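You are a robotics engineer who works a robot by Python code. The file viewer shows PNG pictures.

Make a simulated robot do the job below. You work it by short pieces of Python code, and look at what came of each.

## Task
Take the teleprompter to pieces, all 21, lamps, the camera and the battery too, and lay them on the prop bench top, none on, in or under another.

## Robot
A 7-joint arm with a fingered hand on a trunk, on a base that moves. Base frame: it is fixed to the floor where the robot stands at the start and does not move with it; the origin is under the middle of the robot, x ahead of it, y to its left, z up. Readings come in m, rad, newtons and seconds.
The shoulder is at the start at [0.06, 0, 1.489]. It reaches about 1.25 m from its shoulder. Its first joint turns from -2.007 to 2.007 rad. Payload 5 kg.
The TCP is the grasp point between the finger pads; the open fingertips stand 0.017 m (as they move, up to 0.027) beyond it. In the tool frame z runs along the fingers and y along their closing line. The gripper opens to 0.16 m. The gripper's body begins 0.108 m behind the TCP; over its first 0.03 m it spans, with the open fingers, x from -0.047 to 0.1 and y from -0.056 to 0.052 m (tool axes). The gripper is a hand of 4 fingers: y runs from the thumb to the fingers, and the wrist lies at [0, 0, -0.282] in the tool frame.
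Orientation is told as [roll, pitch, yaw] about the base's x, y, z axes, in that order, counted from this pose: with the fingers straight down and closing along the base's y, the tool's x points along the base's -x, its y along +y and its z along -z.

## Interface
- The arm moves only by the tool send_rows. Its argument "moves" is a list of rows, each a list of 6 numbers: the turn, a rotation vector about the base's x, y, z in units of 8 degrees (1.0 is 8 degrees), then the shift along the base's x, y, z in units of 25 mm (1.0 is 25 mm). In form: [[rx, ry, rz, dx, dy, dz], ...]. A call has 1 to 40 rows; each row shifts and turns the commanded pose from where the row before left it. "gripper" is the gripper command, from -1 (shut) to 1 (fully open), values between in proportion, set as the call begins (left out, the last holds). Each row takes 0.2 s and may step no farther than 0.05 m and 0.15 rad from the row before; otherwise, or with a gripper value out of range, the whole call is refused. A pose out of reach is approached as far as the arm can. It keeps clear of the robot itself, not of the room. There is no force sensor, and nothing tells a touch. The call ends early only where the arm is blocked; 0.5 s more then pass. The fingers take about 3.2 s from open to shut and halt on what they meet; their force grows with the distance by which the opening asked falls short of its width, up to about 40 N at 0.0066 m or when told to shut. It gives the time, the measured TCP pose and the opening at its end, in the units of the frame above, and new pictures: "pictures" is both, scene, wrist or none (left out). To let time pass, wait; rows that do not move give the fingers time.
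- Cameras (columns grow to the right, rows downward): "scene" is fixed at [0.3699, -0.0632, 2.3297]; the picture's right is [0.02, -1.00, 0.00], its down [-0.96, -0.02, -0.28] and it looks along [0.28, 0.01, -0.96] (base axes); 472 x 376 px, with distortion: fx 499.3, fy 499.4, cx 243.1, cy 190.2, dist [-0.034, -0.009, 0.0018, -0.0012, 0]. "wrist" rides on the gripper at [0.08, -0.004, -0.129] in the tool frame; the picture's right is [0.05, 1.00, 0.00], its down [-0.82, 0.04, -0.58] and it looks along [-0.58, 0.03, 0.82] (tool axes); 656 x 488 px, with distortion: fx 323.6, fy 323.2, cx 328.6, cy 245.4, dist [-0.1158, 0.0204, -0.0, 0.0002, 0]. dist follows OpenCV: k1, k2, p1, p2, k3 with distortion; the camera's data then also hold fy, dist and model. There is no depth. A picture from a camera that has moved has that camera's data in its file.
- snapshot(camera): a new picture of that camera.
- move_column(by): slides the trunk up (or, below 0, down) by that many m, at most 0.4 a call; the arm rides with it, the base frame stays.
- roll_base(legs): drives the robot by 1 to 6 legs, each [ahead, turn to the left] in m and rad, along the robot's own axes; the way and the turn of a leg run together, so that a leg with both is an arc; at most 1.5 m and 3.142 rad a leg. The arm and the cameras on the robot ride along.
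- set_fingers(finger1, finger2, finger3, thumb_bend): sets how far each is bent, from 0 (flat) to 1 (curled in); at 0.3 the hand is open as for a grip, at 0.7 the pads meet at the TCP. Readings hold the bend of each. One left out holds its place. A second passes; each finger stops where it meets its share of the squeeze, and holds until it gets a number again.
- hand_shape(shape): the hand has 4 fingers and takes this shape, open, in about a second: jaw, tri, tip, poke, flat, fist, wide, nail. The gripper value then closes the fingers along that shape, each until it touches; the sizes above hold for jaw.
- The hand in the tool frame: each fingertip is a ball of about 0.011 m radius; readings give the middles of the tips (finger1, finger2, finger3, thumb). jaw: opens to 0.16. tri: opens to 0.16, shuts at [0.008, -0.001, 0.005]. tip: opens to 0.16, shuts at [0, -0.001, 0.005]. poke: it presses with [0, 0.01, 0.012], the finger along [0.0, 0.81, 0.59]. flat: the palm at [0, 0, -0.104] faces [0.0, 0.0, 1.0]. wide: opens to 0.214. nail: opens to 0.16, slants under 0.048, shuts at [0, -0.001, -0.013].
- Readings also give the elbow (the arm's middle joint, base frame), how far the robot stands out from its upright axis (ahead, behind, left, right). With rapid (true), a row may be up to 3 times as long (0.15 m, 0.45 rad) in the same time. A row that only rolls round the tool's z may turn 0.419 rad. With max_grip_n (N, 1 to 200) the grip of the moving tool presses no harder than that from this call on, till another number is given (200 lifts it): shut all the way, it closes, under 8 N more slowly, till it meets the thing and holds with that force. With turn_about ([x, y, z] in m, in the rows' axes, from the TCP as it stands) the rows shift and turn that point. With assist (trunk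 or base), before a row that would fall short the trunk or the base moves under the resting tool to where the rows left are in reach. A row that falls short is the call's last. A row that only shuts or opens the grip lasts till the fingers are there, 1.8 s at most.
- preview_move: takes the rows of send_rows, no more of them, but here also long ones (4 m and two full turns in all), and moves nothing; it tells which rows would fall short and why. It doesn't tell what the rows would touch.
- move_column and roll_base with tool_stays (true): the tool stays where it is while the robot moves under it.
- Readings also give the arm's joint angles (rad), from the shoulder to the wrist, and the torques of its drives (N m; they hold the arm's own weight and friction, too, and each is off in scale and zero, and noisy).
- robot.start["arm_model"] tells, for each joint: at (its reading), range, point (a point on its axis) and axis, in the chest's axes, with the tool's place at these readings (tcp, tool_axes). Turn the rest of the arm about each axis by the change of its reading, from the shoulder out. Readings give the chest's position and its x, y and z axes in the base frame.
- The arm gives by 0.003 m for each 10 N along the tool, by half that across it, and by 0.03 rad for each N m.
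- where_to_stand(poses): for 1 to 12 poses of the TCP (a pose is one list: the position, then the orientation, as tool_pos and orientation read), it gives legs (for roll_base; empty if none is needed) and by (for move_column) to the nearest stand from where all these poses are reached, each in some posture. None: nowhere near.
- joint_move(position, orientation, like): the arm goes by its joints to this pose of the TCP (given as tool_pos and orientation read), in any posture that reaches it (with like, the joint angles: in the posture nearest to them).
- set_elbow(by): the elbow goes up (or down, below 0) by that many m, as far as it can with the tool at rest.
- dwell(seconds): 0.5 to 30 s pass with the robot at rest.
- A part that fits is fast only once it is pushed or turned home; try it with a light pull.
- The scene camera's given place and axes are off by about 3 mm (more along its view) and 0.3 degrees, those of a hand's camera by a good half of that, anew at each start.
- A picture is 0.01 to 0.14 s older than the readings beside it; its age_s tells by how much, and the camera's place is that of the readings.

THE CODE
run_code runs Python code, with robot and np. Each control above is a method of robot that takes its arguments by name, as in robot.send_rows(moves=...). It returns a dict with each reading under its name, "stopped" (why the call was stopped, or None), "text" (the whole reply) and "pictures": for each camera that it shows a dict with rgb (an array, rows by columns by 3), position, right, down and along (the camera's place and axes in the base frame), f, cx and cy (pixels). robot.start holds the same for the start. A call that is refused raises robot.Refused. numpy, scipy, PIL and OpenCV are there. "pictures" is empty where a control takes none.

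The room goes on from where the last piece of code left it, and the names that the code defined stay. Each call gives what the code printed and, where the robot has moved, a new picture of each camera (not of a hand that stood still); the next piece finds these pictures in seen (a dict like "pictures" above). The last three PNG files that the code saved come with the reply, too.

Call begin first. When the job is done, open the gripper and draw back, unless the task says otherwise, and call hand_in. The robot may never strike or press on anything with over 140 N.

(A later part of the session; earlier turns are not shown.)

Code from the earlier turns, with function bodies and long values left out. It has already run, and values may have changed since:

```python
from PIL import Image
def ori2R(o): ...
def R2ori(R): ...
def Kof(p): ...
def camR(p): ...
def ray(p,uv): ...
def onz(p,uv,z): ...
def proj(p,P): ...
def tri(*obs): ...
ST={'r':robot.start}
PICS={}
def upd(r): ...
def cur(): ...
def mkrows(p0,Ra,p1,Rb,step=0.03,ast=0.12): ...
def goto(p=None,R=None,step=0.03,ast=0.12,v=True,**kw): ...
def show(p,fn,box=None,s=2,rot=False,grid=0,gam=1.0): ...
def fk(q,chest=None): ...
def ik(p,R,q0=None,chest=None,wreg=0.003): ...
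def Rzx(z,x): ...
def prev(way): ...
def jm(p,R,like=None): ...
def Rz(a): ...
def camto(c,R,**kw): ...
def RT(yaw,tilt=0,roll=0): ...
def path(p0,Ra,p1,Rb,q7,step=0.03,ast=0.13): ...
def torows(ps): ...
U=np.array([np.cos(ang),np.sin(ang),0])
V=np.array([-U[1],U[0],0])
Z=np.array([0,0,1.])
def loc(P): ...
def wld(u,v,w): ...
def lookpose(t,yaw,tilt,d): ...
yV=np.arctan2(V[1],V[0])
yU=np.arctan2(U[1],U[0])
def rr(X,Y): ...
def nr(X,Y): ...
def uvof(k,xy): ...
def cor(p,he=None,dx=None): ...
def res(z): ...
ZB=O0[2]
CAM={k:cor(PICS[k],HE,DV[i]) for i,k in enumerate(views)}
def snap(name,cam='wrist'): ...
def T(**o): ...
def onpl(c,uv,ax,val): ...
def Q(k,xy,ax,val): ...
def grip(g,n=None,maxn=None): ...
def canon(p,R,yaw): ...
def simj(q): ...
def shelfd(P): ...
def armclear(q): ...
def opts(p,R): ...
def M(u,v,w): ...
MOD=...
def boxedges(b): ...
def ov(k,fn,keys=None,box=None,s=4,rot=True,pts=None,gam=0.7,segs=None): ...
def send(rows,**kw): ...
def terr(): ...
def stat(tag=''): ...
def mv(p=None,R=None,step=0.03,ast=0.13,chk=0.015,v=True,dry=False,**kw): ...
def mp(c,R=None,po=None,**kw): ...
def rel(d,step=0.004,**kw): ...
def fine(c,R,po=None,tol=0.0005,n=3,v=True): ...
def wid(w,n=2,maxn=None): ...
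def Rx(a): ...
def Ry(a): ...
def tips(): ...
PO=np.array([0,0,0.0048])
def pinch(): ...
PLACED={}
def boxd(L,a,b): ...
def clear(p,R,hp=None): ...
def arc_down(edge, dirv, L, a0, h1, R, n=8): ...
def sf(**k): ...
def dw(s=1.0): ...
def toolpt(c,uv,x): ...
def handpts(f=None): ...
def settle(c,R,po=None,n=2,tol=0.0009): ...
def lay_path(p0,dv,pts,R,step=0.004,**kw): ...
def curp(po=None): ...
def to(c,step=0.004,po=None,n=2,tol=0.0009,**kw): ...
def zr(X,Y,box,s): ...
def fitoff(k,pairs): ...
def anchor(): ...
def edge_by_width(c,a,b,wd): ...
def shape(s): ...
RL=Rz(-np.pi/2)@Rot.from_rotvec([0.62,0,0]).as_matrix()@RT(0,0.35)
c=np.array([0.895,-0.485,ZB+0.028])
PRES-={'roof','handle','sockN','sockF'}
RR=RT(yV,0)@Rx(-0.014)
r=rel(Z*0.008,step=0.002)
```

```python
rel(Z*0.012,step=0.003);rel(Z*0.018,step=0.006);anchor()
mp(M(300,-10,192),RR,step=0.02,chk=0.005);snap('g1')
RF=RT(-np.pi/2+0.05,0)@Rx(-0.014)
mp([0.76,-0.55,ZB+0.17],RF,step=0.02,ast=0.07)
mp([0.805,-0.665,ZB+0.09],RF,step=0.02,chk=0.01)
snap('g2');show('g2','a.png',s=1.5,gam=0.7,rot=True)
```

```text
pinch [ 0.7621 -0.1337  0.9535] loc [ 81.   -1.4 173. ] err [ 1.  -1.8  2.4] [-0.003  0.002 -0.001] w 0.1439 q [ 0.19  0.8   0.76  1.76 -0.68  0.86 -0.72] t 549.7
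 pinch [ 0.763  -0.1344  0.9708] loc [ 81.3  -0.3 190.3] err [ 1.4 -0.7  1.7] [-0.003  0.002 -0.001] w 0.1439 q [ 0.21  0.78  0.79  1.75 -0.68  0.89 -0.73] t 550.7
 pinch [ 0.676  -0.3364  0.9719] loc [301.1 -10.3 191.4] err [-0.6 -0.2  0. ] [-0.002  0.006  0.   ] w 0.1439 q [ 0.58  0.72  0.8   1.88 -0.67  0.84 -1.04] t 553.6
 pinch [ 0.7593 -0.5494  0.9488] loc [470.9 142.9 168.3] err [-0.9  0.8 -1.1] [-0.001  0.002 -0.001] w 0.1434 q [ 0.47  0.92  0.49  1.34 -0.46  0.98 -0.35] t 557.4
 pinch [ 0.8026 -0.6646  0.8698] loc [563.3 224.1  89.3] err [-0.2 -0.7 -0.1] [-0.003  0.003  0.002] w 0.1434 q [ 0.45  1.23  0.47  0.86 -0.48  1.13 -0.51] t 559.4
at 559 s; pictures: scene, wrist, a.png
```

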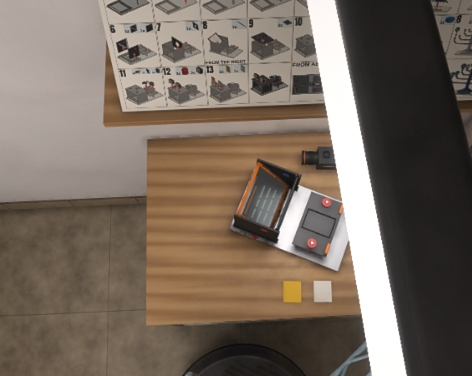

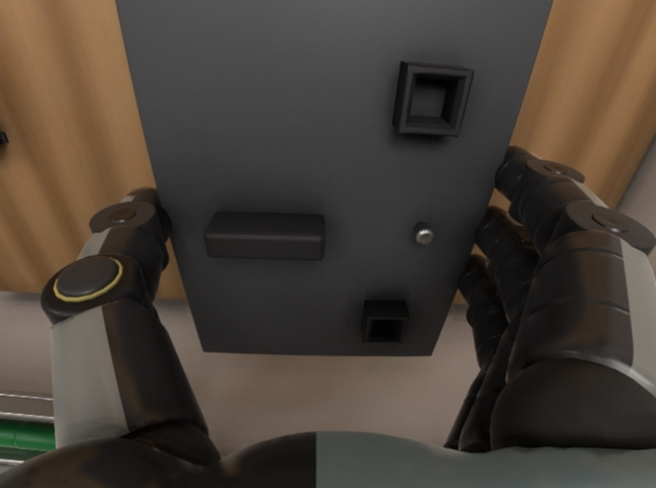

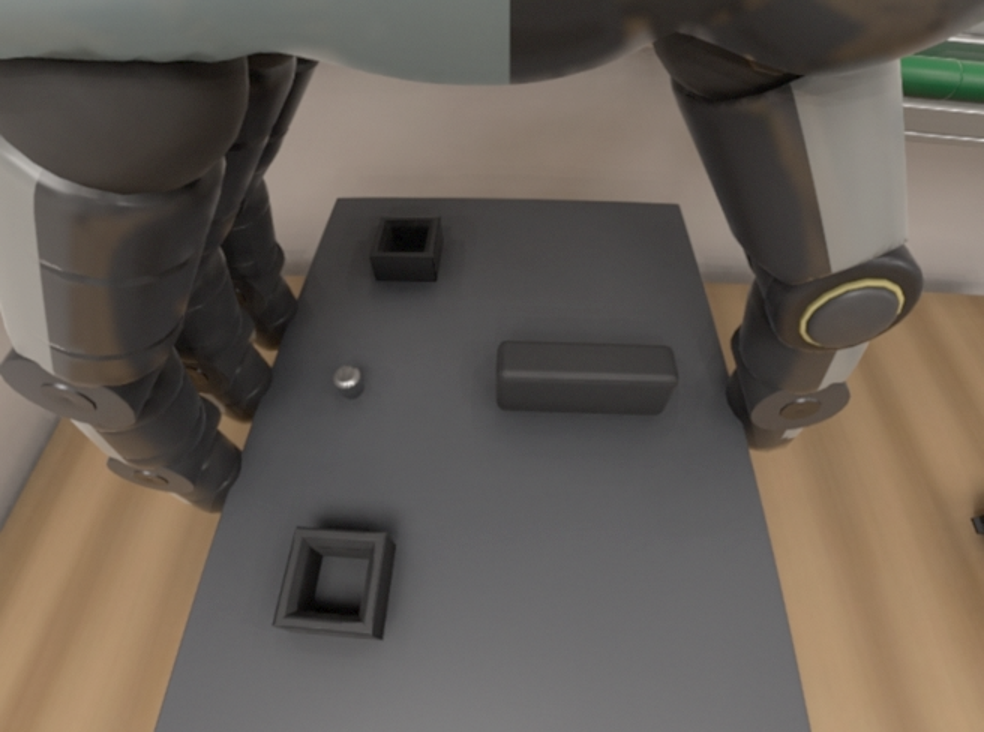

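```python
mp([0.805,-0.668,ZB+0.03],RF,step=0.012,chk=0.005)
to([0.805,-0.668,ZB+0.0148],step=0.003,n=1);print(tips()[:,2])
snap('g5');grip(1,6);snap('g6');rel(Z*0.04,step=0.008);rel(Z*0.08,step=0.02);snap('g7')
PLACED['roof']=(0.725,0.885,-0.77,-0.565,0.031)
show('g7','a.png',s=1.5,gam=0.7,rot=True)
```

```text
pinch [ 0.8016 -0.6657  0.8105] loc [564.7 223.6  30. ] err [-1.6 -2.3  0.6] [-0.001 -0.002  0.001] w 0.1434 q [ 0.44  1.3   0.45  0.84 -0.48  1.07 -0.52] t 561.1
to pinch [ 0.8038 -0.6691  0.7945] loc [567.1 226.8  14. ] err [ 0.6 -0.5  0.8] [ 0.    -0.001  0.001] w 0.1431 q [ 0.44  1.33  0.44  0.82 -0.48  1.06 -0.52] t 563.2
[13.1 15.2 13.3 12.7]
 pinch [ 0.8062 -0.669   0.8366] loc [566.2 229.1  56.1] err [ 0.7 -0.4  2.2] [ 0.    -0.001  0.001] w 0.1596 q [ 0.44  1.27  0.45  0.84 -0.47  1.1  -0.52] t 566.9
 pinch [ 0.8059 -0.667   0.9145] loc [564.5 228.1 134. ] err [-1.1 -1.4  0.1] [ 0.    -0.001  0.001] w 0.1596 q [ 0.45  1.18  0.48  0.86 -0.47  1.18 -0.52] t 568.2
at 568 s; pictures: scene, wrist, a.png
```

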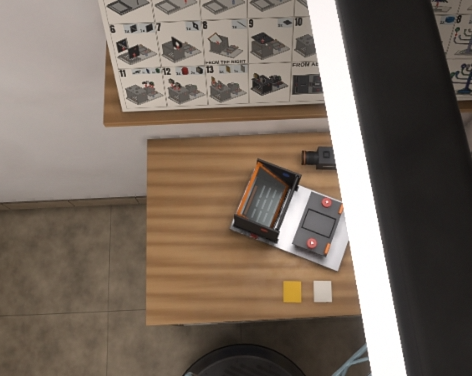

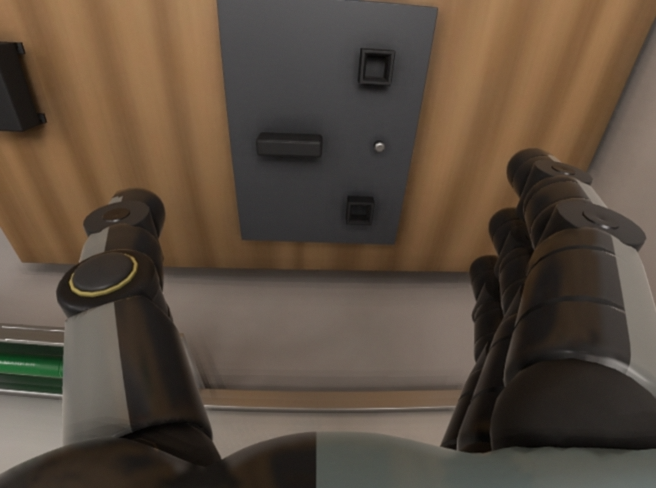

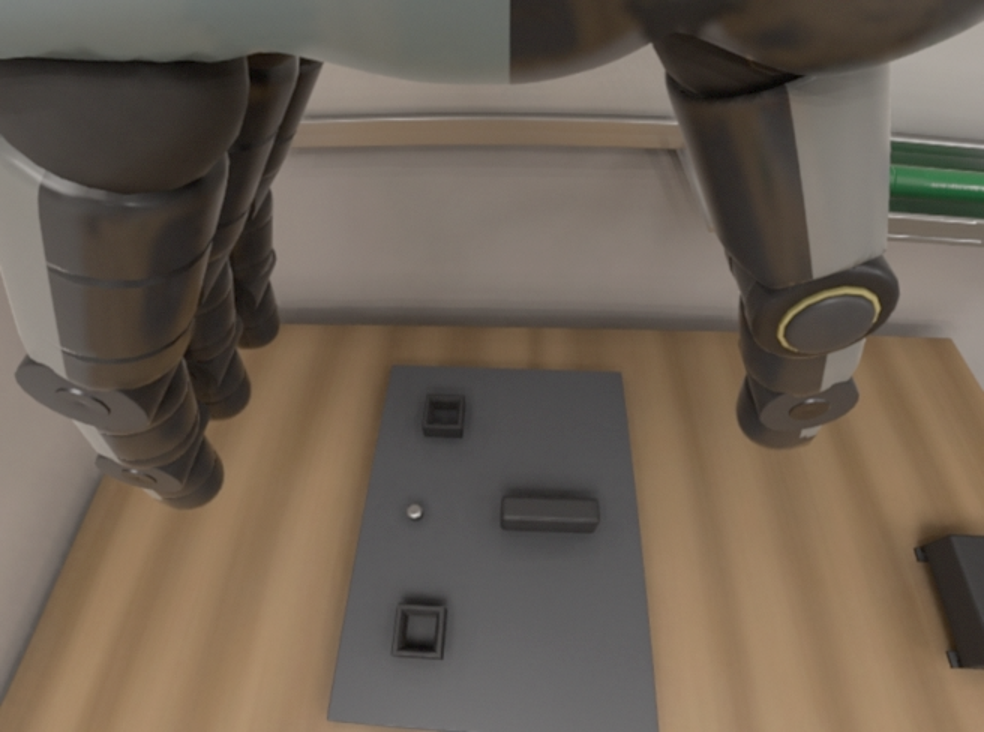

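```python
anchor()
mp([0.72,-0.45,1.02],RT(-1.5,0))
mp([0.64,-0.16,1.08],RT(-1.0,0))
r=upd(robot.roll_base(legs=[[0,-1.0],[-0.125,0],[0,1.5]],tool_stays=True));print(r['robot x, y, heading'],r['joint angles'],r['elbow'])
ST['cmd']=cur()
p,R=lookpose(wld(0.075,-0.02,0.13),yV,-0.15,0.30);mv(p,R);snap('w1')
show('w1','a.png',box=(150,80,500,400),s=3.2,rot=True,gam=0.55,grid=20)
```

```text
pinch [ 0.7208 -0.4523  1.0193] loc [393.7  72.6 238.8] err [ 2.2  1.2 -0.8] [-0.     0.001 -0.004] w 0.1596 q [ 0.48  0.71  0.55  1.6  -0.43  0.96 -0.25] t 570.4
 pinch [ 0.6412 -0.1621  1.0821] loc [ 150.3 -104.5  301.6] err [2.1 1.6 2. ] [ 0.003  0.003 -0.004] w 0.1596 q [ 0.36  0.4   0.79  2.02 -0.37  0.87 -0.33] t 573.1
STOPPED: stopped in leg 1: the robot was blocked; the commanded pose is now the measured one
[0.0288, -0.0829, -1.108] [-0.293, 0.517, 0.956, 1.95, -0.525, 0.951, -0.148] [0.2686, -0.3052, 1.6097]
 pinch [ 0.6761 -0.1024  1.0336] loc [ 82.2 -92.9 253.1] err [ 3.2  2.9 -0.6] [ 0.003 -0.001 -0.003] w 0.1596 q [-0.42  0.79  1.04  1.78 -0.65  1.13 -0.62] t 582.7
at 583 s; pictures: scene, wrist, a.png
```

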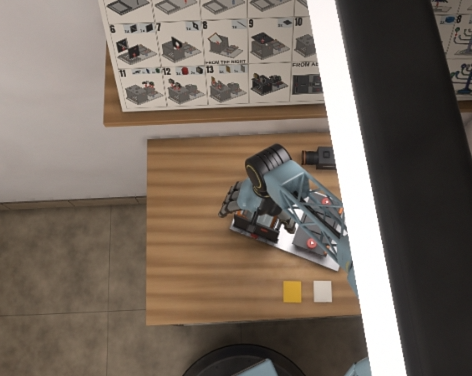

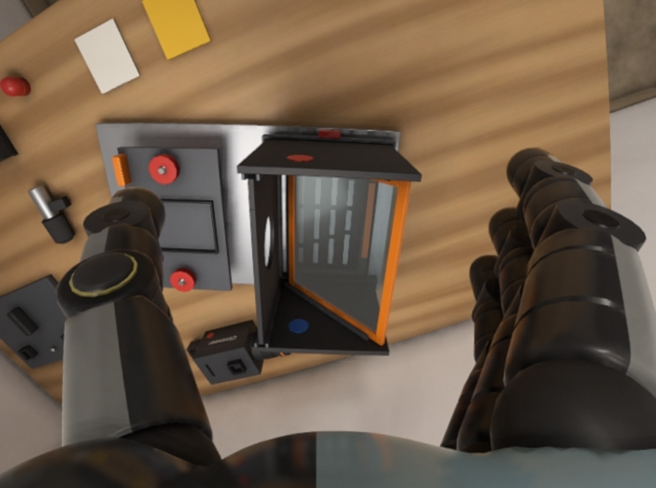

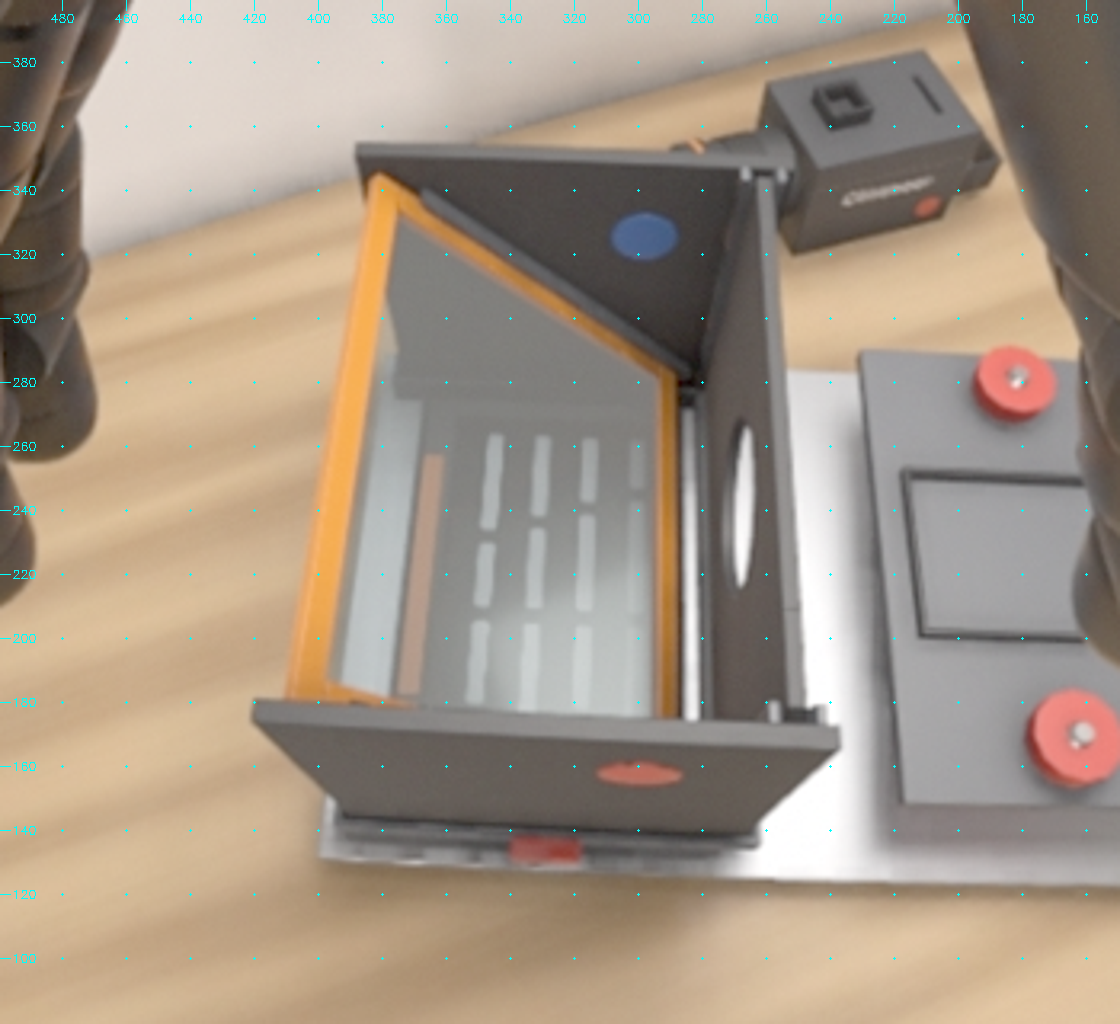

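```python
print(ST['r']['stands out'],ST['r']['robot x, y, heading'],ST['r']['chest position'])
mp([0.60,-0.10,1.08],RT(-1.5,-0.1))
mp([0.52,-0.10,1.08],RT(-np.pi,0.0))
snap('b1');show('b1','a.png',s=2,gam=0.7)
```

```text
[0.468, 0.31, 0.673, 0.35] [0.0286, -0.0826, -1.11] [0.0309, -0.0821, 1.1854]
 pinch [ 0.6035 -0.1024  1.0803] loc [ 107.8 -160.8  299.8] err [1.3 3.7 0.2] [ 0.004 -0.    -0.006] w 0.1596 q [-0.36  0.42  0.92  2.05 -0.31  0.84  0.26] t 585.0
 pinch [ 0.5217 -0.1024  1.0801] loc [ 136.7 -237.4  299.6] err [1.2 2.1 0.1] [ 0.     0.002 -0.004] w 0.1596 q [-0.66  0.18  0.57  2.24 -0.13  0.76  1.78] t 587.9
at 588 s; pictures: scene, wrist, a.png
```

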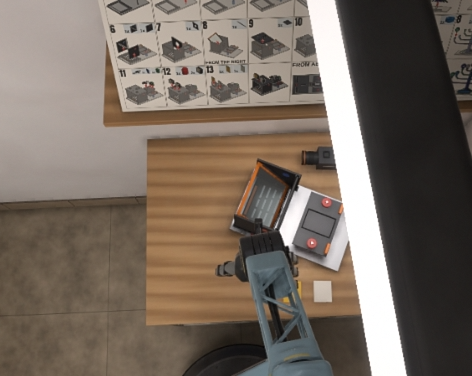

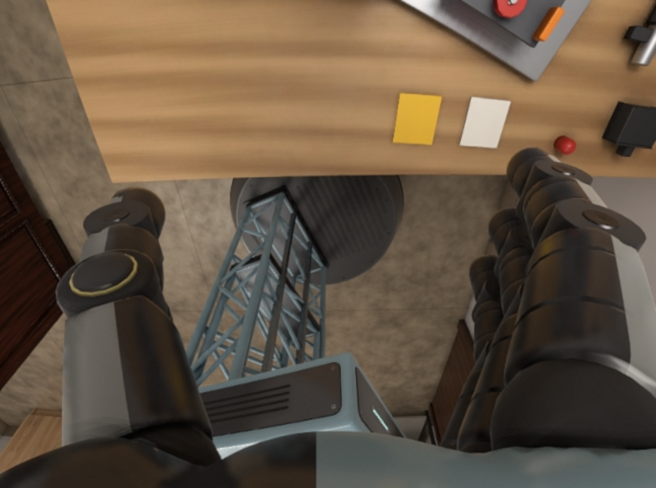

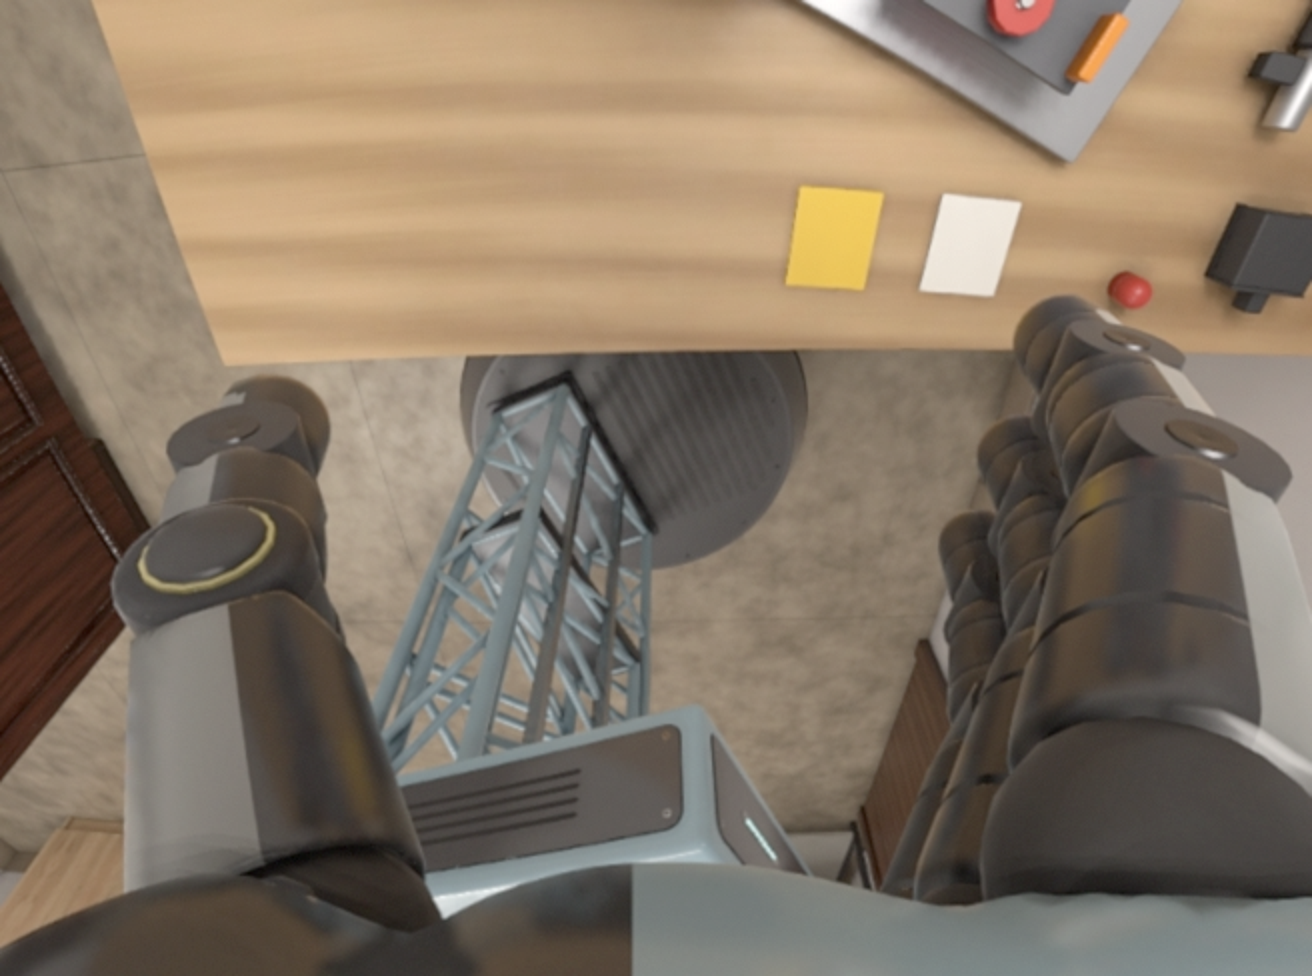

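```python
mp([0.58,-0.10,1.08],RT(-1.8,0.0))
r=upd(robot.roll_base(legs=[[0,0.3],[-0.14,0],[0,0.95],[0.07,0]],tool_stays=True));print(r['robot x, y, heading'],r['joint angles'],r['elbow'],r['stopped'])
ST['cmd']=cur()
```

```text
pinch [ 0.5823 -0.1022  1.0802] loc [ 115.1 -180.7  299.7] err [1.4 2.5 0.1] [ 0.003 -0.003  0.005] w 0.1596 q [-0.48  0.34  0.81  2.1  -0.33  0.83  0.6 ] t 590.6
[0.0053, 0.0294, 0.148] [0.656, 0.278, 0.276, 2.068, -0.105, 0.805, 0.061] [0.2224, -0.0401, 1.6556] None
at 606 s; pictures: scene, wrist
```

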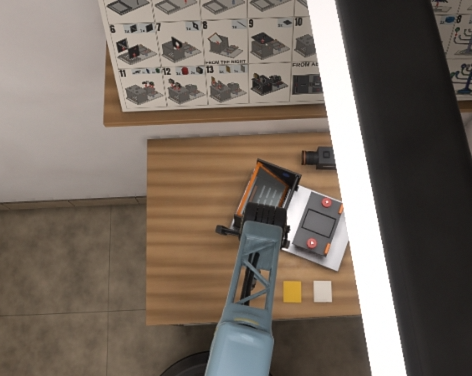

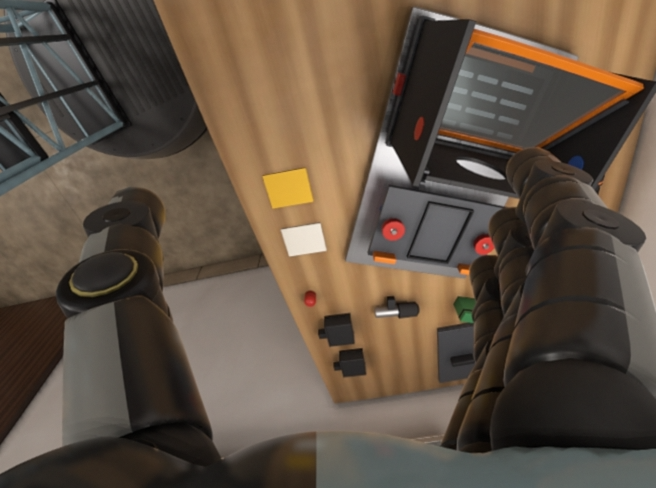

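```python
p,R=lookpose(wld(0.07,-0.01,0.12),yU,0.1,0.29);mv(p,R);snap('w2')
show('w2','a.png',box=(160,90,500,400),s=3.4,rot=True,gam=0.55,grid=20)
```

```text
pinch [ 0.7879 -0.0281  0.9961] loc [-26.9 -14.5 215.6] err [ 0.6 -0.9  2. ] [ 0.    -0.002  0.   ] w 0.1596 q [ 0.33  0.7   0.18  1.56 -0.27  0.93  0.49] t 608.3
at 608 s; pictures: scene, wrist, a.png
```

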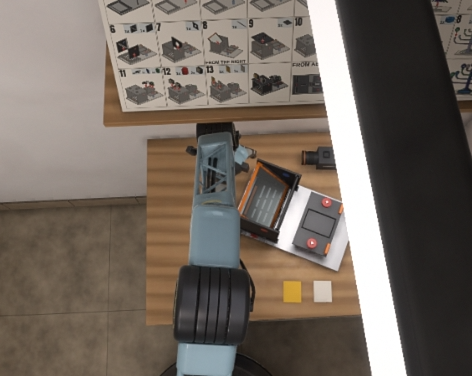

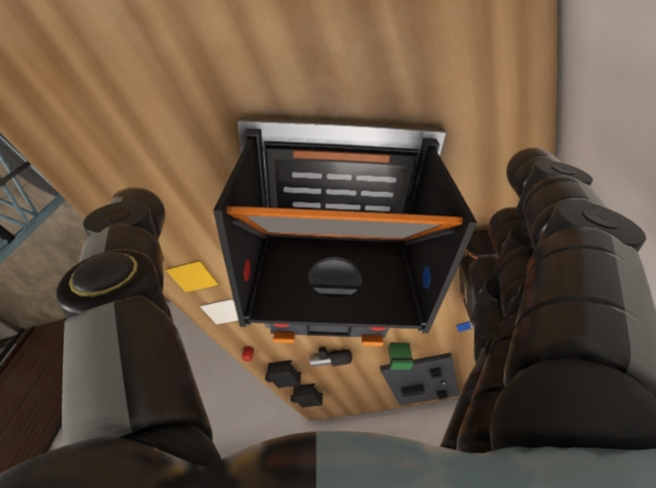

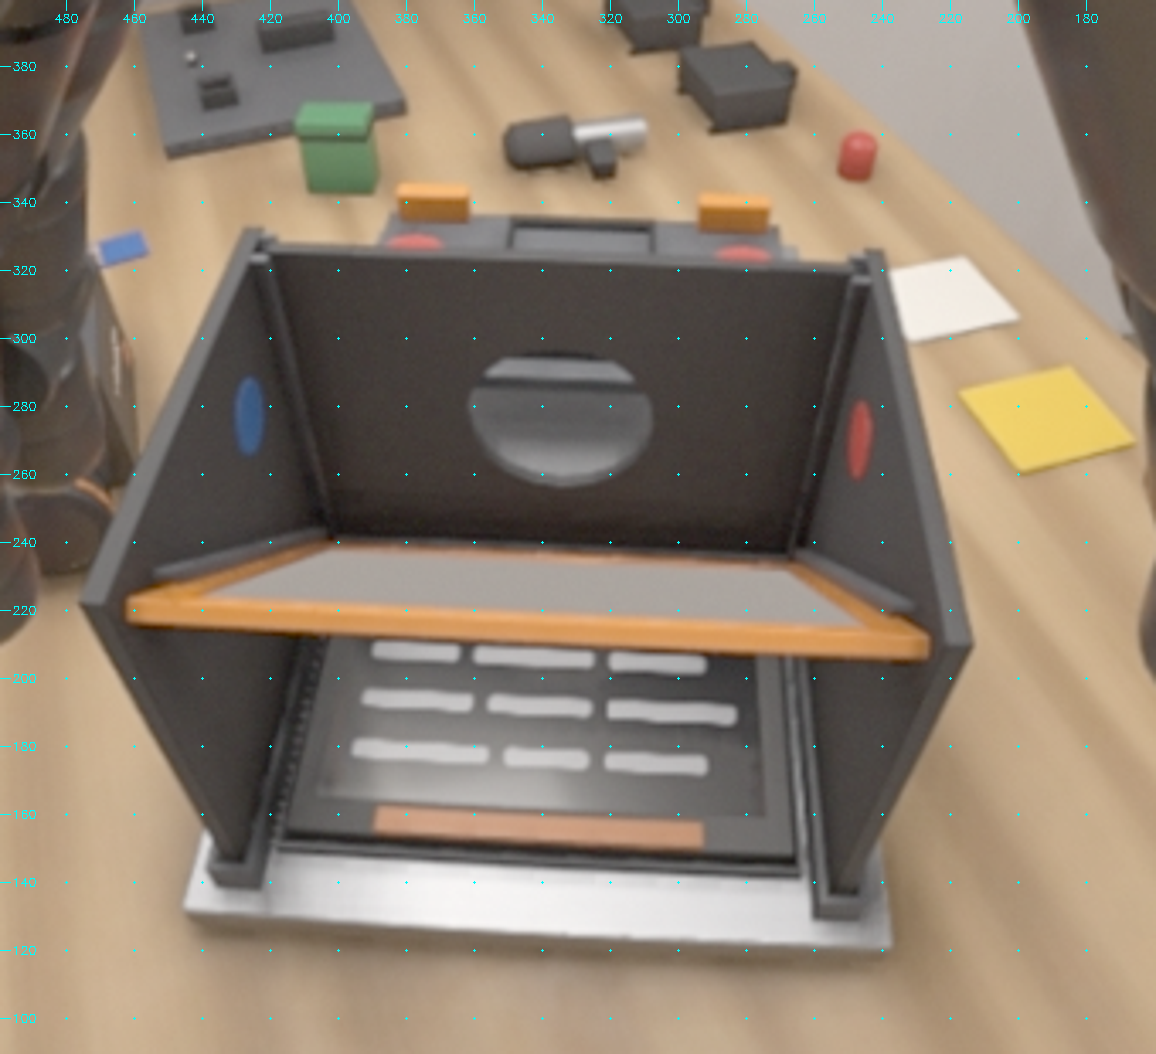

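```python
b1=(150,80,500,400);b2=(160,90,500,400)
def T2(a,b):
    x,e=tri((CAM['w1'],zr(*a,b1,3.2)),(CAM['w2'],zr(*b,b2,3.4)));return np.round(loc(x)*1000,1),e
print('far wall front outer',T2((357,145),(80,602)),'inner',T2((358,156),(104,603)))
print('near wall front outer',T2((251,720),(972,646)),'inner',T2((255,700),(946,645)))
print('far wall rear outer',T2((791,157),(245,229)),'near wall rear outer',T2((841,748),(881,250)),'inner',T2((839,726),(864,251)))
print('glass far top upper',T2((381,173),(127,597)),'lower',T2((371,180),(129,621)))
print('glass far bottom',T2((677,372),(318,541)))
print('back top far',T2((757,180),(272,252)),T2((775,180),(270,244)))
def Qb(k,xy,b,s,ax,val):return np.round(onpl(CAM[k],zr(*xy,b,s),ax,val/1000)*1000,1)
print('glass edge on v=83',[Qb('w1',xy,b1,3.2,1,83) for xy in[(381,173),(420,196),(550,285),(677,372)]])
print('near glass corner',Qb('w2',(928,635),b2,3.4,0,24),Qb('w2',(928,658),b2,3.4,0,21))
print('rails',Qb('w1',(424,187),b1,3.2,1,85),Qb('w1',(692,362),b1,3.2,1,85))
print('tablet',[Qb('w2',xy,b2,3.4,2,20) for xy in[(283,841),(796,860),(373,831),(703,849),(275,853),(800,877)]])
```

```text
far wall front outer (array([ 11.7,  92.2, 156.6]), [0.0003, 0.0003]) inner (array([ 12.5,  87.6, 155.9]), [0.0, 0.0])
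near wall front outer (array([ 11. , -93.6, 155.9]), [0.0003, 0.0003]) inner (array([ 11.1, -88.4, 155.6]), [0.0004, 0.0004])
far wall rear outer (array([150. ,  92.6, 156.3]), [0.0003, 0.0003]) near wall rear outer (array([150.5, -93.7, 155.2]), [0.0002, 0.0002]) inner (array([150.3, -88.6, 154.8]), [0.0001, 0.0001])
glass far top upper (array([ 19.1,  86.6, 149.4]), [0.0, 0.0]) lower (array([ 15.3,  86.3, 146.1]), [0.0003, 0.0003])
glass far bottom (array([125.4,  84.6,  43.5]), [0.0, 0.0])
back top far (array([138.4,  81.5, 156.6]), [0.0004, 0.0004]) (array([144.6,  83.9, 154.8]), [0.0002, 0.0002])
glass edge on v=83 [array([ 20.1,  83. , 153.2]), array([ 31.5,  83. , 143.1]), array([73.8, 83. , 98.9]), array([125.1,  83. ,  45.9])]
near glass corner [ 24.  -89.8 141.5] [ 21.  -90.4 136.9]
rails [ 32.8  85.  145.2] [130.7  85.   50.6]
tablet [array([22.9, 79.3, 20. ]), array([ 25.1, -79.6,  20. ]), array([28.1, 51.7, 20. ]), array([ 27.6, -51. ,  20. ]), array([18.8, 80.9, 20. ]), array([ 19.6, -80.4,  20. ])]
at 608 s; pictures: none, as the robot has not moved
```

```python
print('bracket tip',tri((CAM['sh'],(195,77)),(cor(PICS['b']),(470,347))))
MOD['sideN']=(11,150.5,-93.5,-88.3,14,155.5);MOD['sideF']=(11,150.5,87.5,92.6,14,155.5);MOD['back']=(139,144,-87,87,14,155.5)
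PRES-={'hood'};PRES|={'sideN','sideF','back'}
r=upd(robot.move_column(by=-0.11,tool_stays=True));ST['cmd']=cur()
DG=(U-Z)/np.sqrt(2);NG=(U+Z)/np.sqrt(2)
RGL=Rzx(DG,-V)@Rx(-0.07)
gg=M(32.8,0,132.2)
opts(gg-RGL@PO,RGL);opts(gg-DG*0.17-RGL@PO,RGL)
wid(0.032,3)
mp(gg-DG*0.09,RGL,step=0.02,ast=0.1)
mp(gg-DG*0.045,RGL,step=0.01)
snap('g1')
GS=[(M(19.1,v,149.6),M(125.4,v,43.3)) for v in(-86,86)]+[(M(19.1,-86,149.6),M(19.1,86,149.6)),(M(15.4,-86,146),M(15.4,86,146))]
ov('g1','a.png',['sideN'],box=(130,0,530,300),s=3,gam=0.55,segs=GS,pts=[M(*t) for t in tips()],rot=False)
```

```text
bracket tip (array([0.6573, 0.0421, 1.3327]), [0.059, 0.059])
  q [-0.32  0.94 -0.69  1.41 -0.14  1.17 -1.19] e 0.0001 shelf 0.128 elb [0.4529 0.2062 1.3407]
  q [ 0.    0.83 -0.14  1.41 -0.57  1.27 -0.89] e 0.0001 shelf 0.112 elb [0.4573 0.0914 1.3791]
  q [ 0.26  0.85  0.28  1.41  2.29 -1.41  2.41] e 0.0002 shelf 0.112 elb [0.4628 0.0048 1.3746]
  q [-0.35  0.91 -0.62  1.12 -0.18  1.51 -1.16] e 0.0001 shelf 0.046 elb [0.4389 0.2149 1.355 ]
  q [ 0.15  0.86  0.38  1.12  2.32 -1.72  2.35] e 0.0003 shelf 0.037 elb [0.4668 0.0535 1.3708]
 pinch [ 0.8002 -0.0284  0.9755] loc [-30.9  -2.9 195. ] err [-0.5 -2.3 -0.8] [ 0.001 -0.004 -0.004] w 0.0322 q [ 0.18  0.84  0.29  1.28 -0.8   1.56 -0.77] t 617.6
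 pinch [ 0.7901 -0.0582  0.9446] loc [  0.5  -1.9 164.1] err [-0.9 -1.2  0.3] [ 0.003 -0.004 -0.004] w 0.0322 q [ 0.21  0.84  0.28  1.35 -0.81  1.48 -0.75] t 619.0
at 619 s; pictures: scene, wrist, a.png
```

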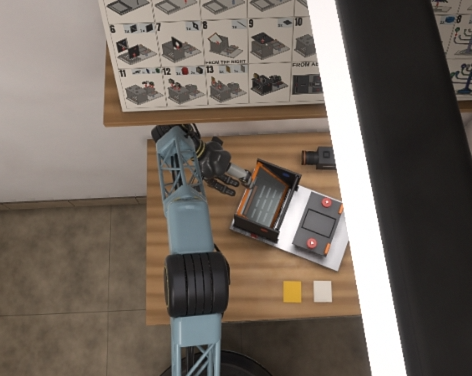

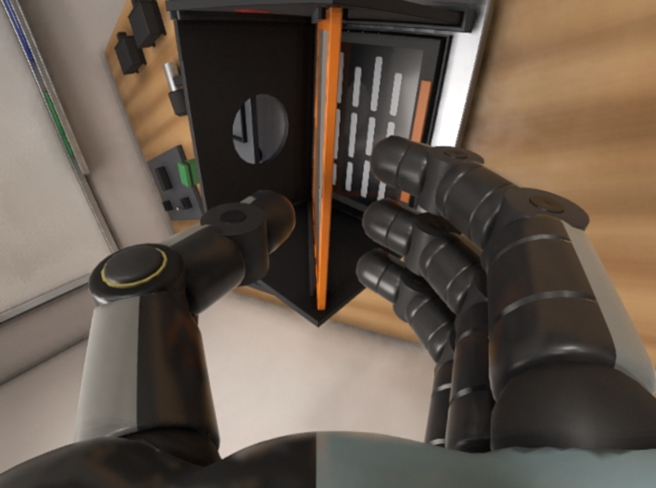

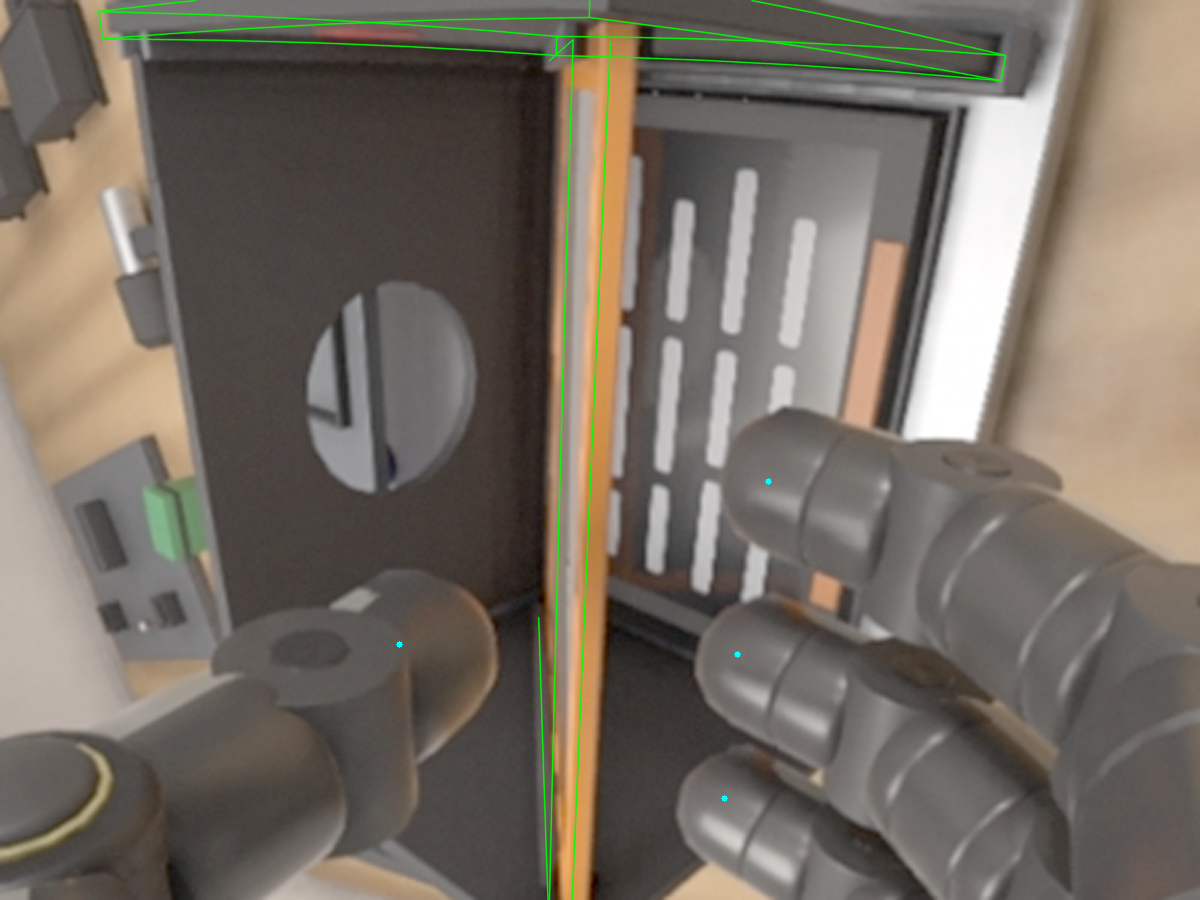

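```python
print('bracket front',onz(CAM['sh'],(195,77),1.402),'at wall',onz(CAM['sh'],(160,50),1.402))
to(gg-DG*0.02-NG*0.001,step=0.005,n=1);to(gg-NG*0.001,step=0.004,n=2)
snap('g1');ov('g1','a.png',[],box=(250,110,420,320),s=5,gam=0.55,pts=[M(*t) for t in tips()],rot=False)
```

```text
bracket front [0.8293 0.1455 1.402 ] at wall [0.9951 0.1524 1.402 ]
to pinch [ 0.7853 -0.0757  0.9259] loc [ 18.6  -0.2 145.4] err [-1.1  0.6  0.4] [ 0.003 -0.004 -0.003] w 0.0322 q [ 0.23  0.84  0.26  1.38 -0.82  1.44 -0.74] t 621.1
to pinch [ 0.78   -0.088   0.9115] loc [ 32.   -0.8 131. ] err [-0.6  0.1 -0.1] [ 0.003 -0.004 -0.004] w 0.0322 q [ 0.26  0.85  0.28  1.4  -0.84  1.41 -0.73] t 623.4
at 623 s; pictures: scene, wrist, a.png
```

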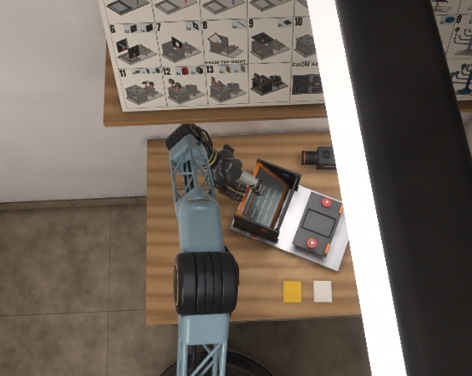

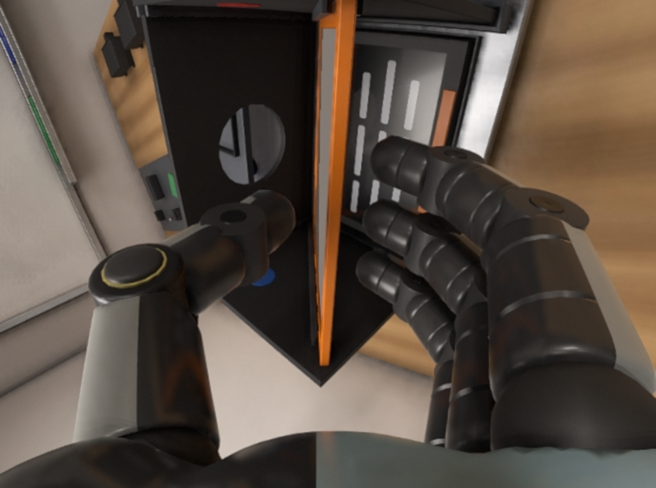

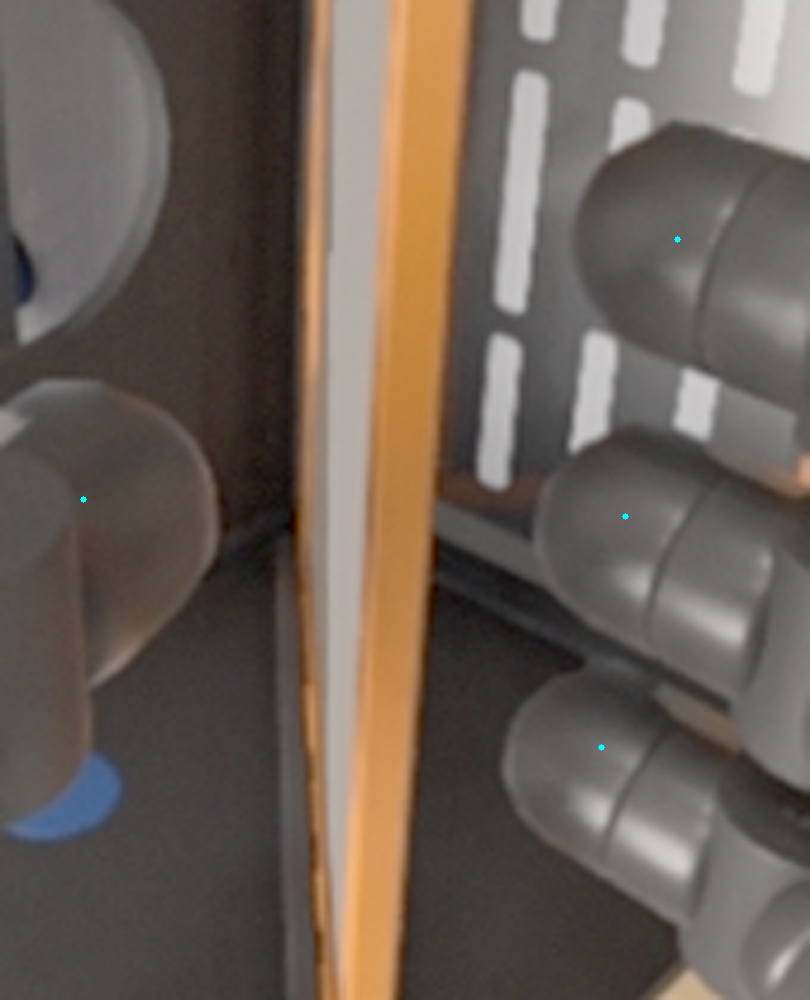

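```python
rel(-NG*0.001,v=False)
r=grip(-1,10,25);stat('closed');print(r['fingertips']);snap('g1')
r=rel(-DG*0.02,step=0.003);snap('g2');print(r['fingertips'])
r=rel(-DG*0.04,step=0.005);snap('g3');print(r['fingertips'])
Image.fromarray(np.hstack([ov(k,None,[],box=(230,0,430,400),s=2,gam=0.55,rot=False) for k in('g1','g2','g3')])).save('a.png')
```

```text
closed pinch [ 0.78   -0.0856  0.9104] loc [ 29.8  -1.6 129.9] err [-0.7 -1.2 -0.8] [ 0.001 -0.004 -0.007] w 0.0 q [ 0.25  0.85  0.27  1.4  -0.84  1.41 -0.72] t 627.3
[[0.0307, 0.0084, 0.0061], [0.0009, 0.0098, 0.0047], [-0.0302, 0.0087, 0.0047], [-0.0004, -0.0113, 0.0034]]
 pinch [ 0.7866 -0.0737  0.9239] loc [ 16.3   0.3 143.4] err [-1.   0.2 -1.2] [ 0.004 -0.004 -0.005] w 0.0 q [ 0.24  0.85  0.28  1.38 -0.83  1.44 -0.73] t 629.2
[[0.0298, 0.0076, 0.0065], [-0.0002, 0.0087, 0.0063], [-0.0301, 0.0086, 0.0056], [-0.0004, -0.0113, 0.0034]]
 pinch [ 0.796  -0.0464  0.9524] loc [-12.6  -0.6 171.9] err [-1.6 -0.6 -1. ] [ 0.001 -0.002 -0.007] w 0.0 q [ 0.2   0.84  0.28  1.32 -0.81  1.5  -0.75] t 631.2
[[0.0298, 0.0076, 0.0065], [-0.0002, 0.0087, 0.0063], [-0.0301, 0.0086, 0.0056], [-0.0004, -0.0113, 0.0034]]
at 631 s; pictures: scene, wrist, a.png
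```

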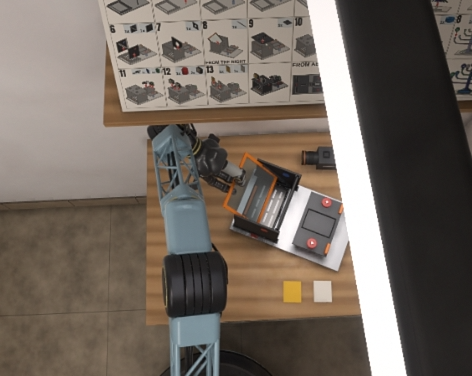

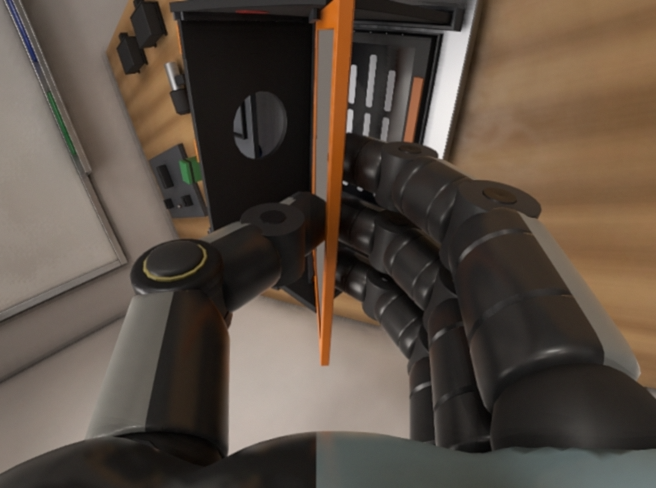

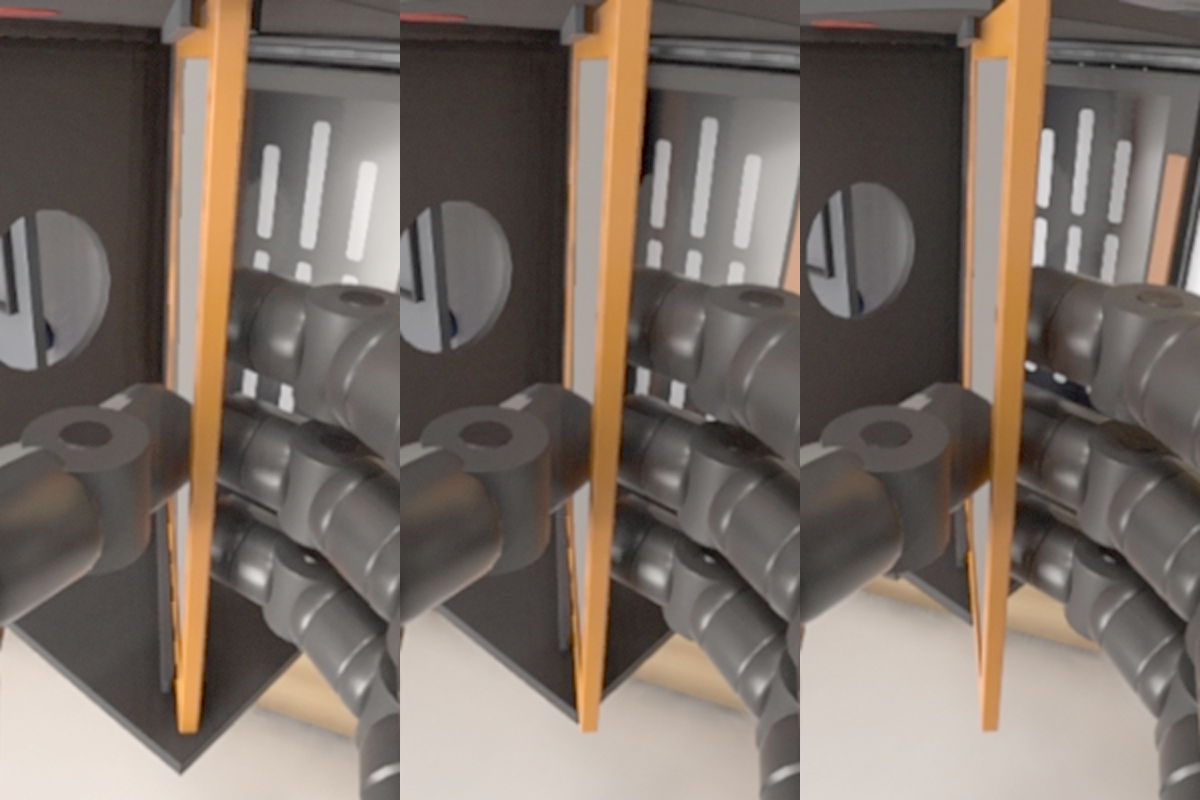

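```python
r=rel(-DG*0.06,step=0.005);snap('g1');print(armclear(r['joint angles']))
r=rel(-DG*0.03,step=0.003);snap('g2');print(armclear(r['joint angles']))
r=rel(-DG*0.025,step=0.003);snap('g3');print(r['fingertips'],armclear(r['joint angles']))
Image.fromarray(np.hstack([ov(k,None,[],box=(230,0,430,400),s=2,gam=0.55,rot=False) for k in('g1','g2','g3')])).save('a.png')
```

```text
pinch [ 0.8114 -0.0086  0.9947] loc [-53.4   0.5 214.2] err [ 0.   0.4 -1.1] [-0.002 -0.007  0.   ] w 0.0 q [ 0.15  0.84  0.29  1.22 -0.79  1.6  -0.78] t 634.0
0.061
 pinch [0.8166 0.0128 1.0166] loc [-75.2  -2.2 236.1] err [-0.6 -2.3 -0.4] [-0.002 -0.004 -0.003] w 0.0 q [ 0.12  0.85  0.29  1.16 -0.78  1.66 -0.8 ] t 636.5
0.048
 pinch [0.8226 0.0294 1.0353] loc [-92.9  -2.4 254.8] err [-0.6 -2.4  0.6] [-0.004 -0.004 -0.005] w 0.0 q [ 0.11  0.86  0.31  1.1  -0.78  1.71 -0.81] t 638.8
[[0.0302, 0.0082, 0.0048], [-0.0002, 0.0087, 0.0063], [-0.03, 0.0098, 0.0056], [-0.0004, -0.0113, 0.0034]] 0.035
at 639 s; pictures: scene, wrist, a.png
```

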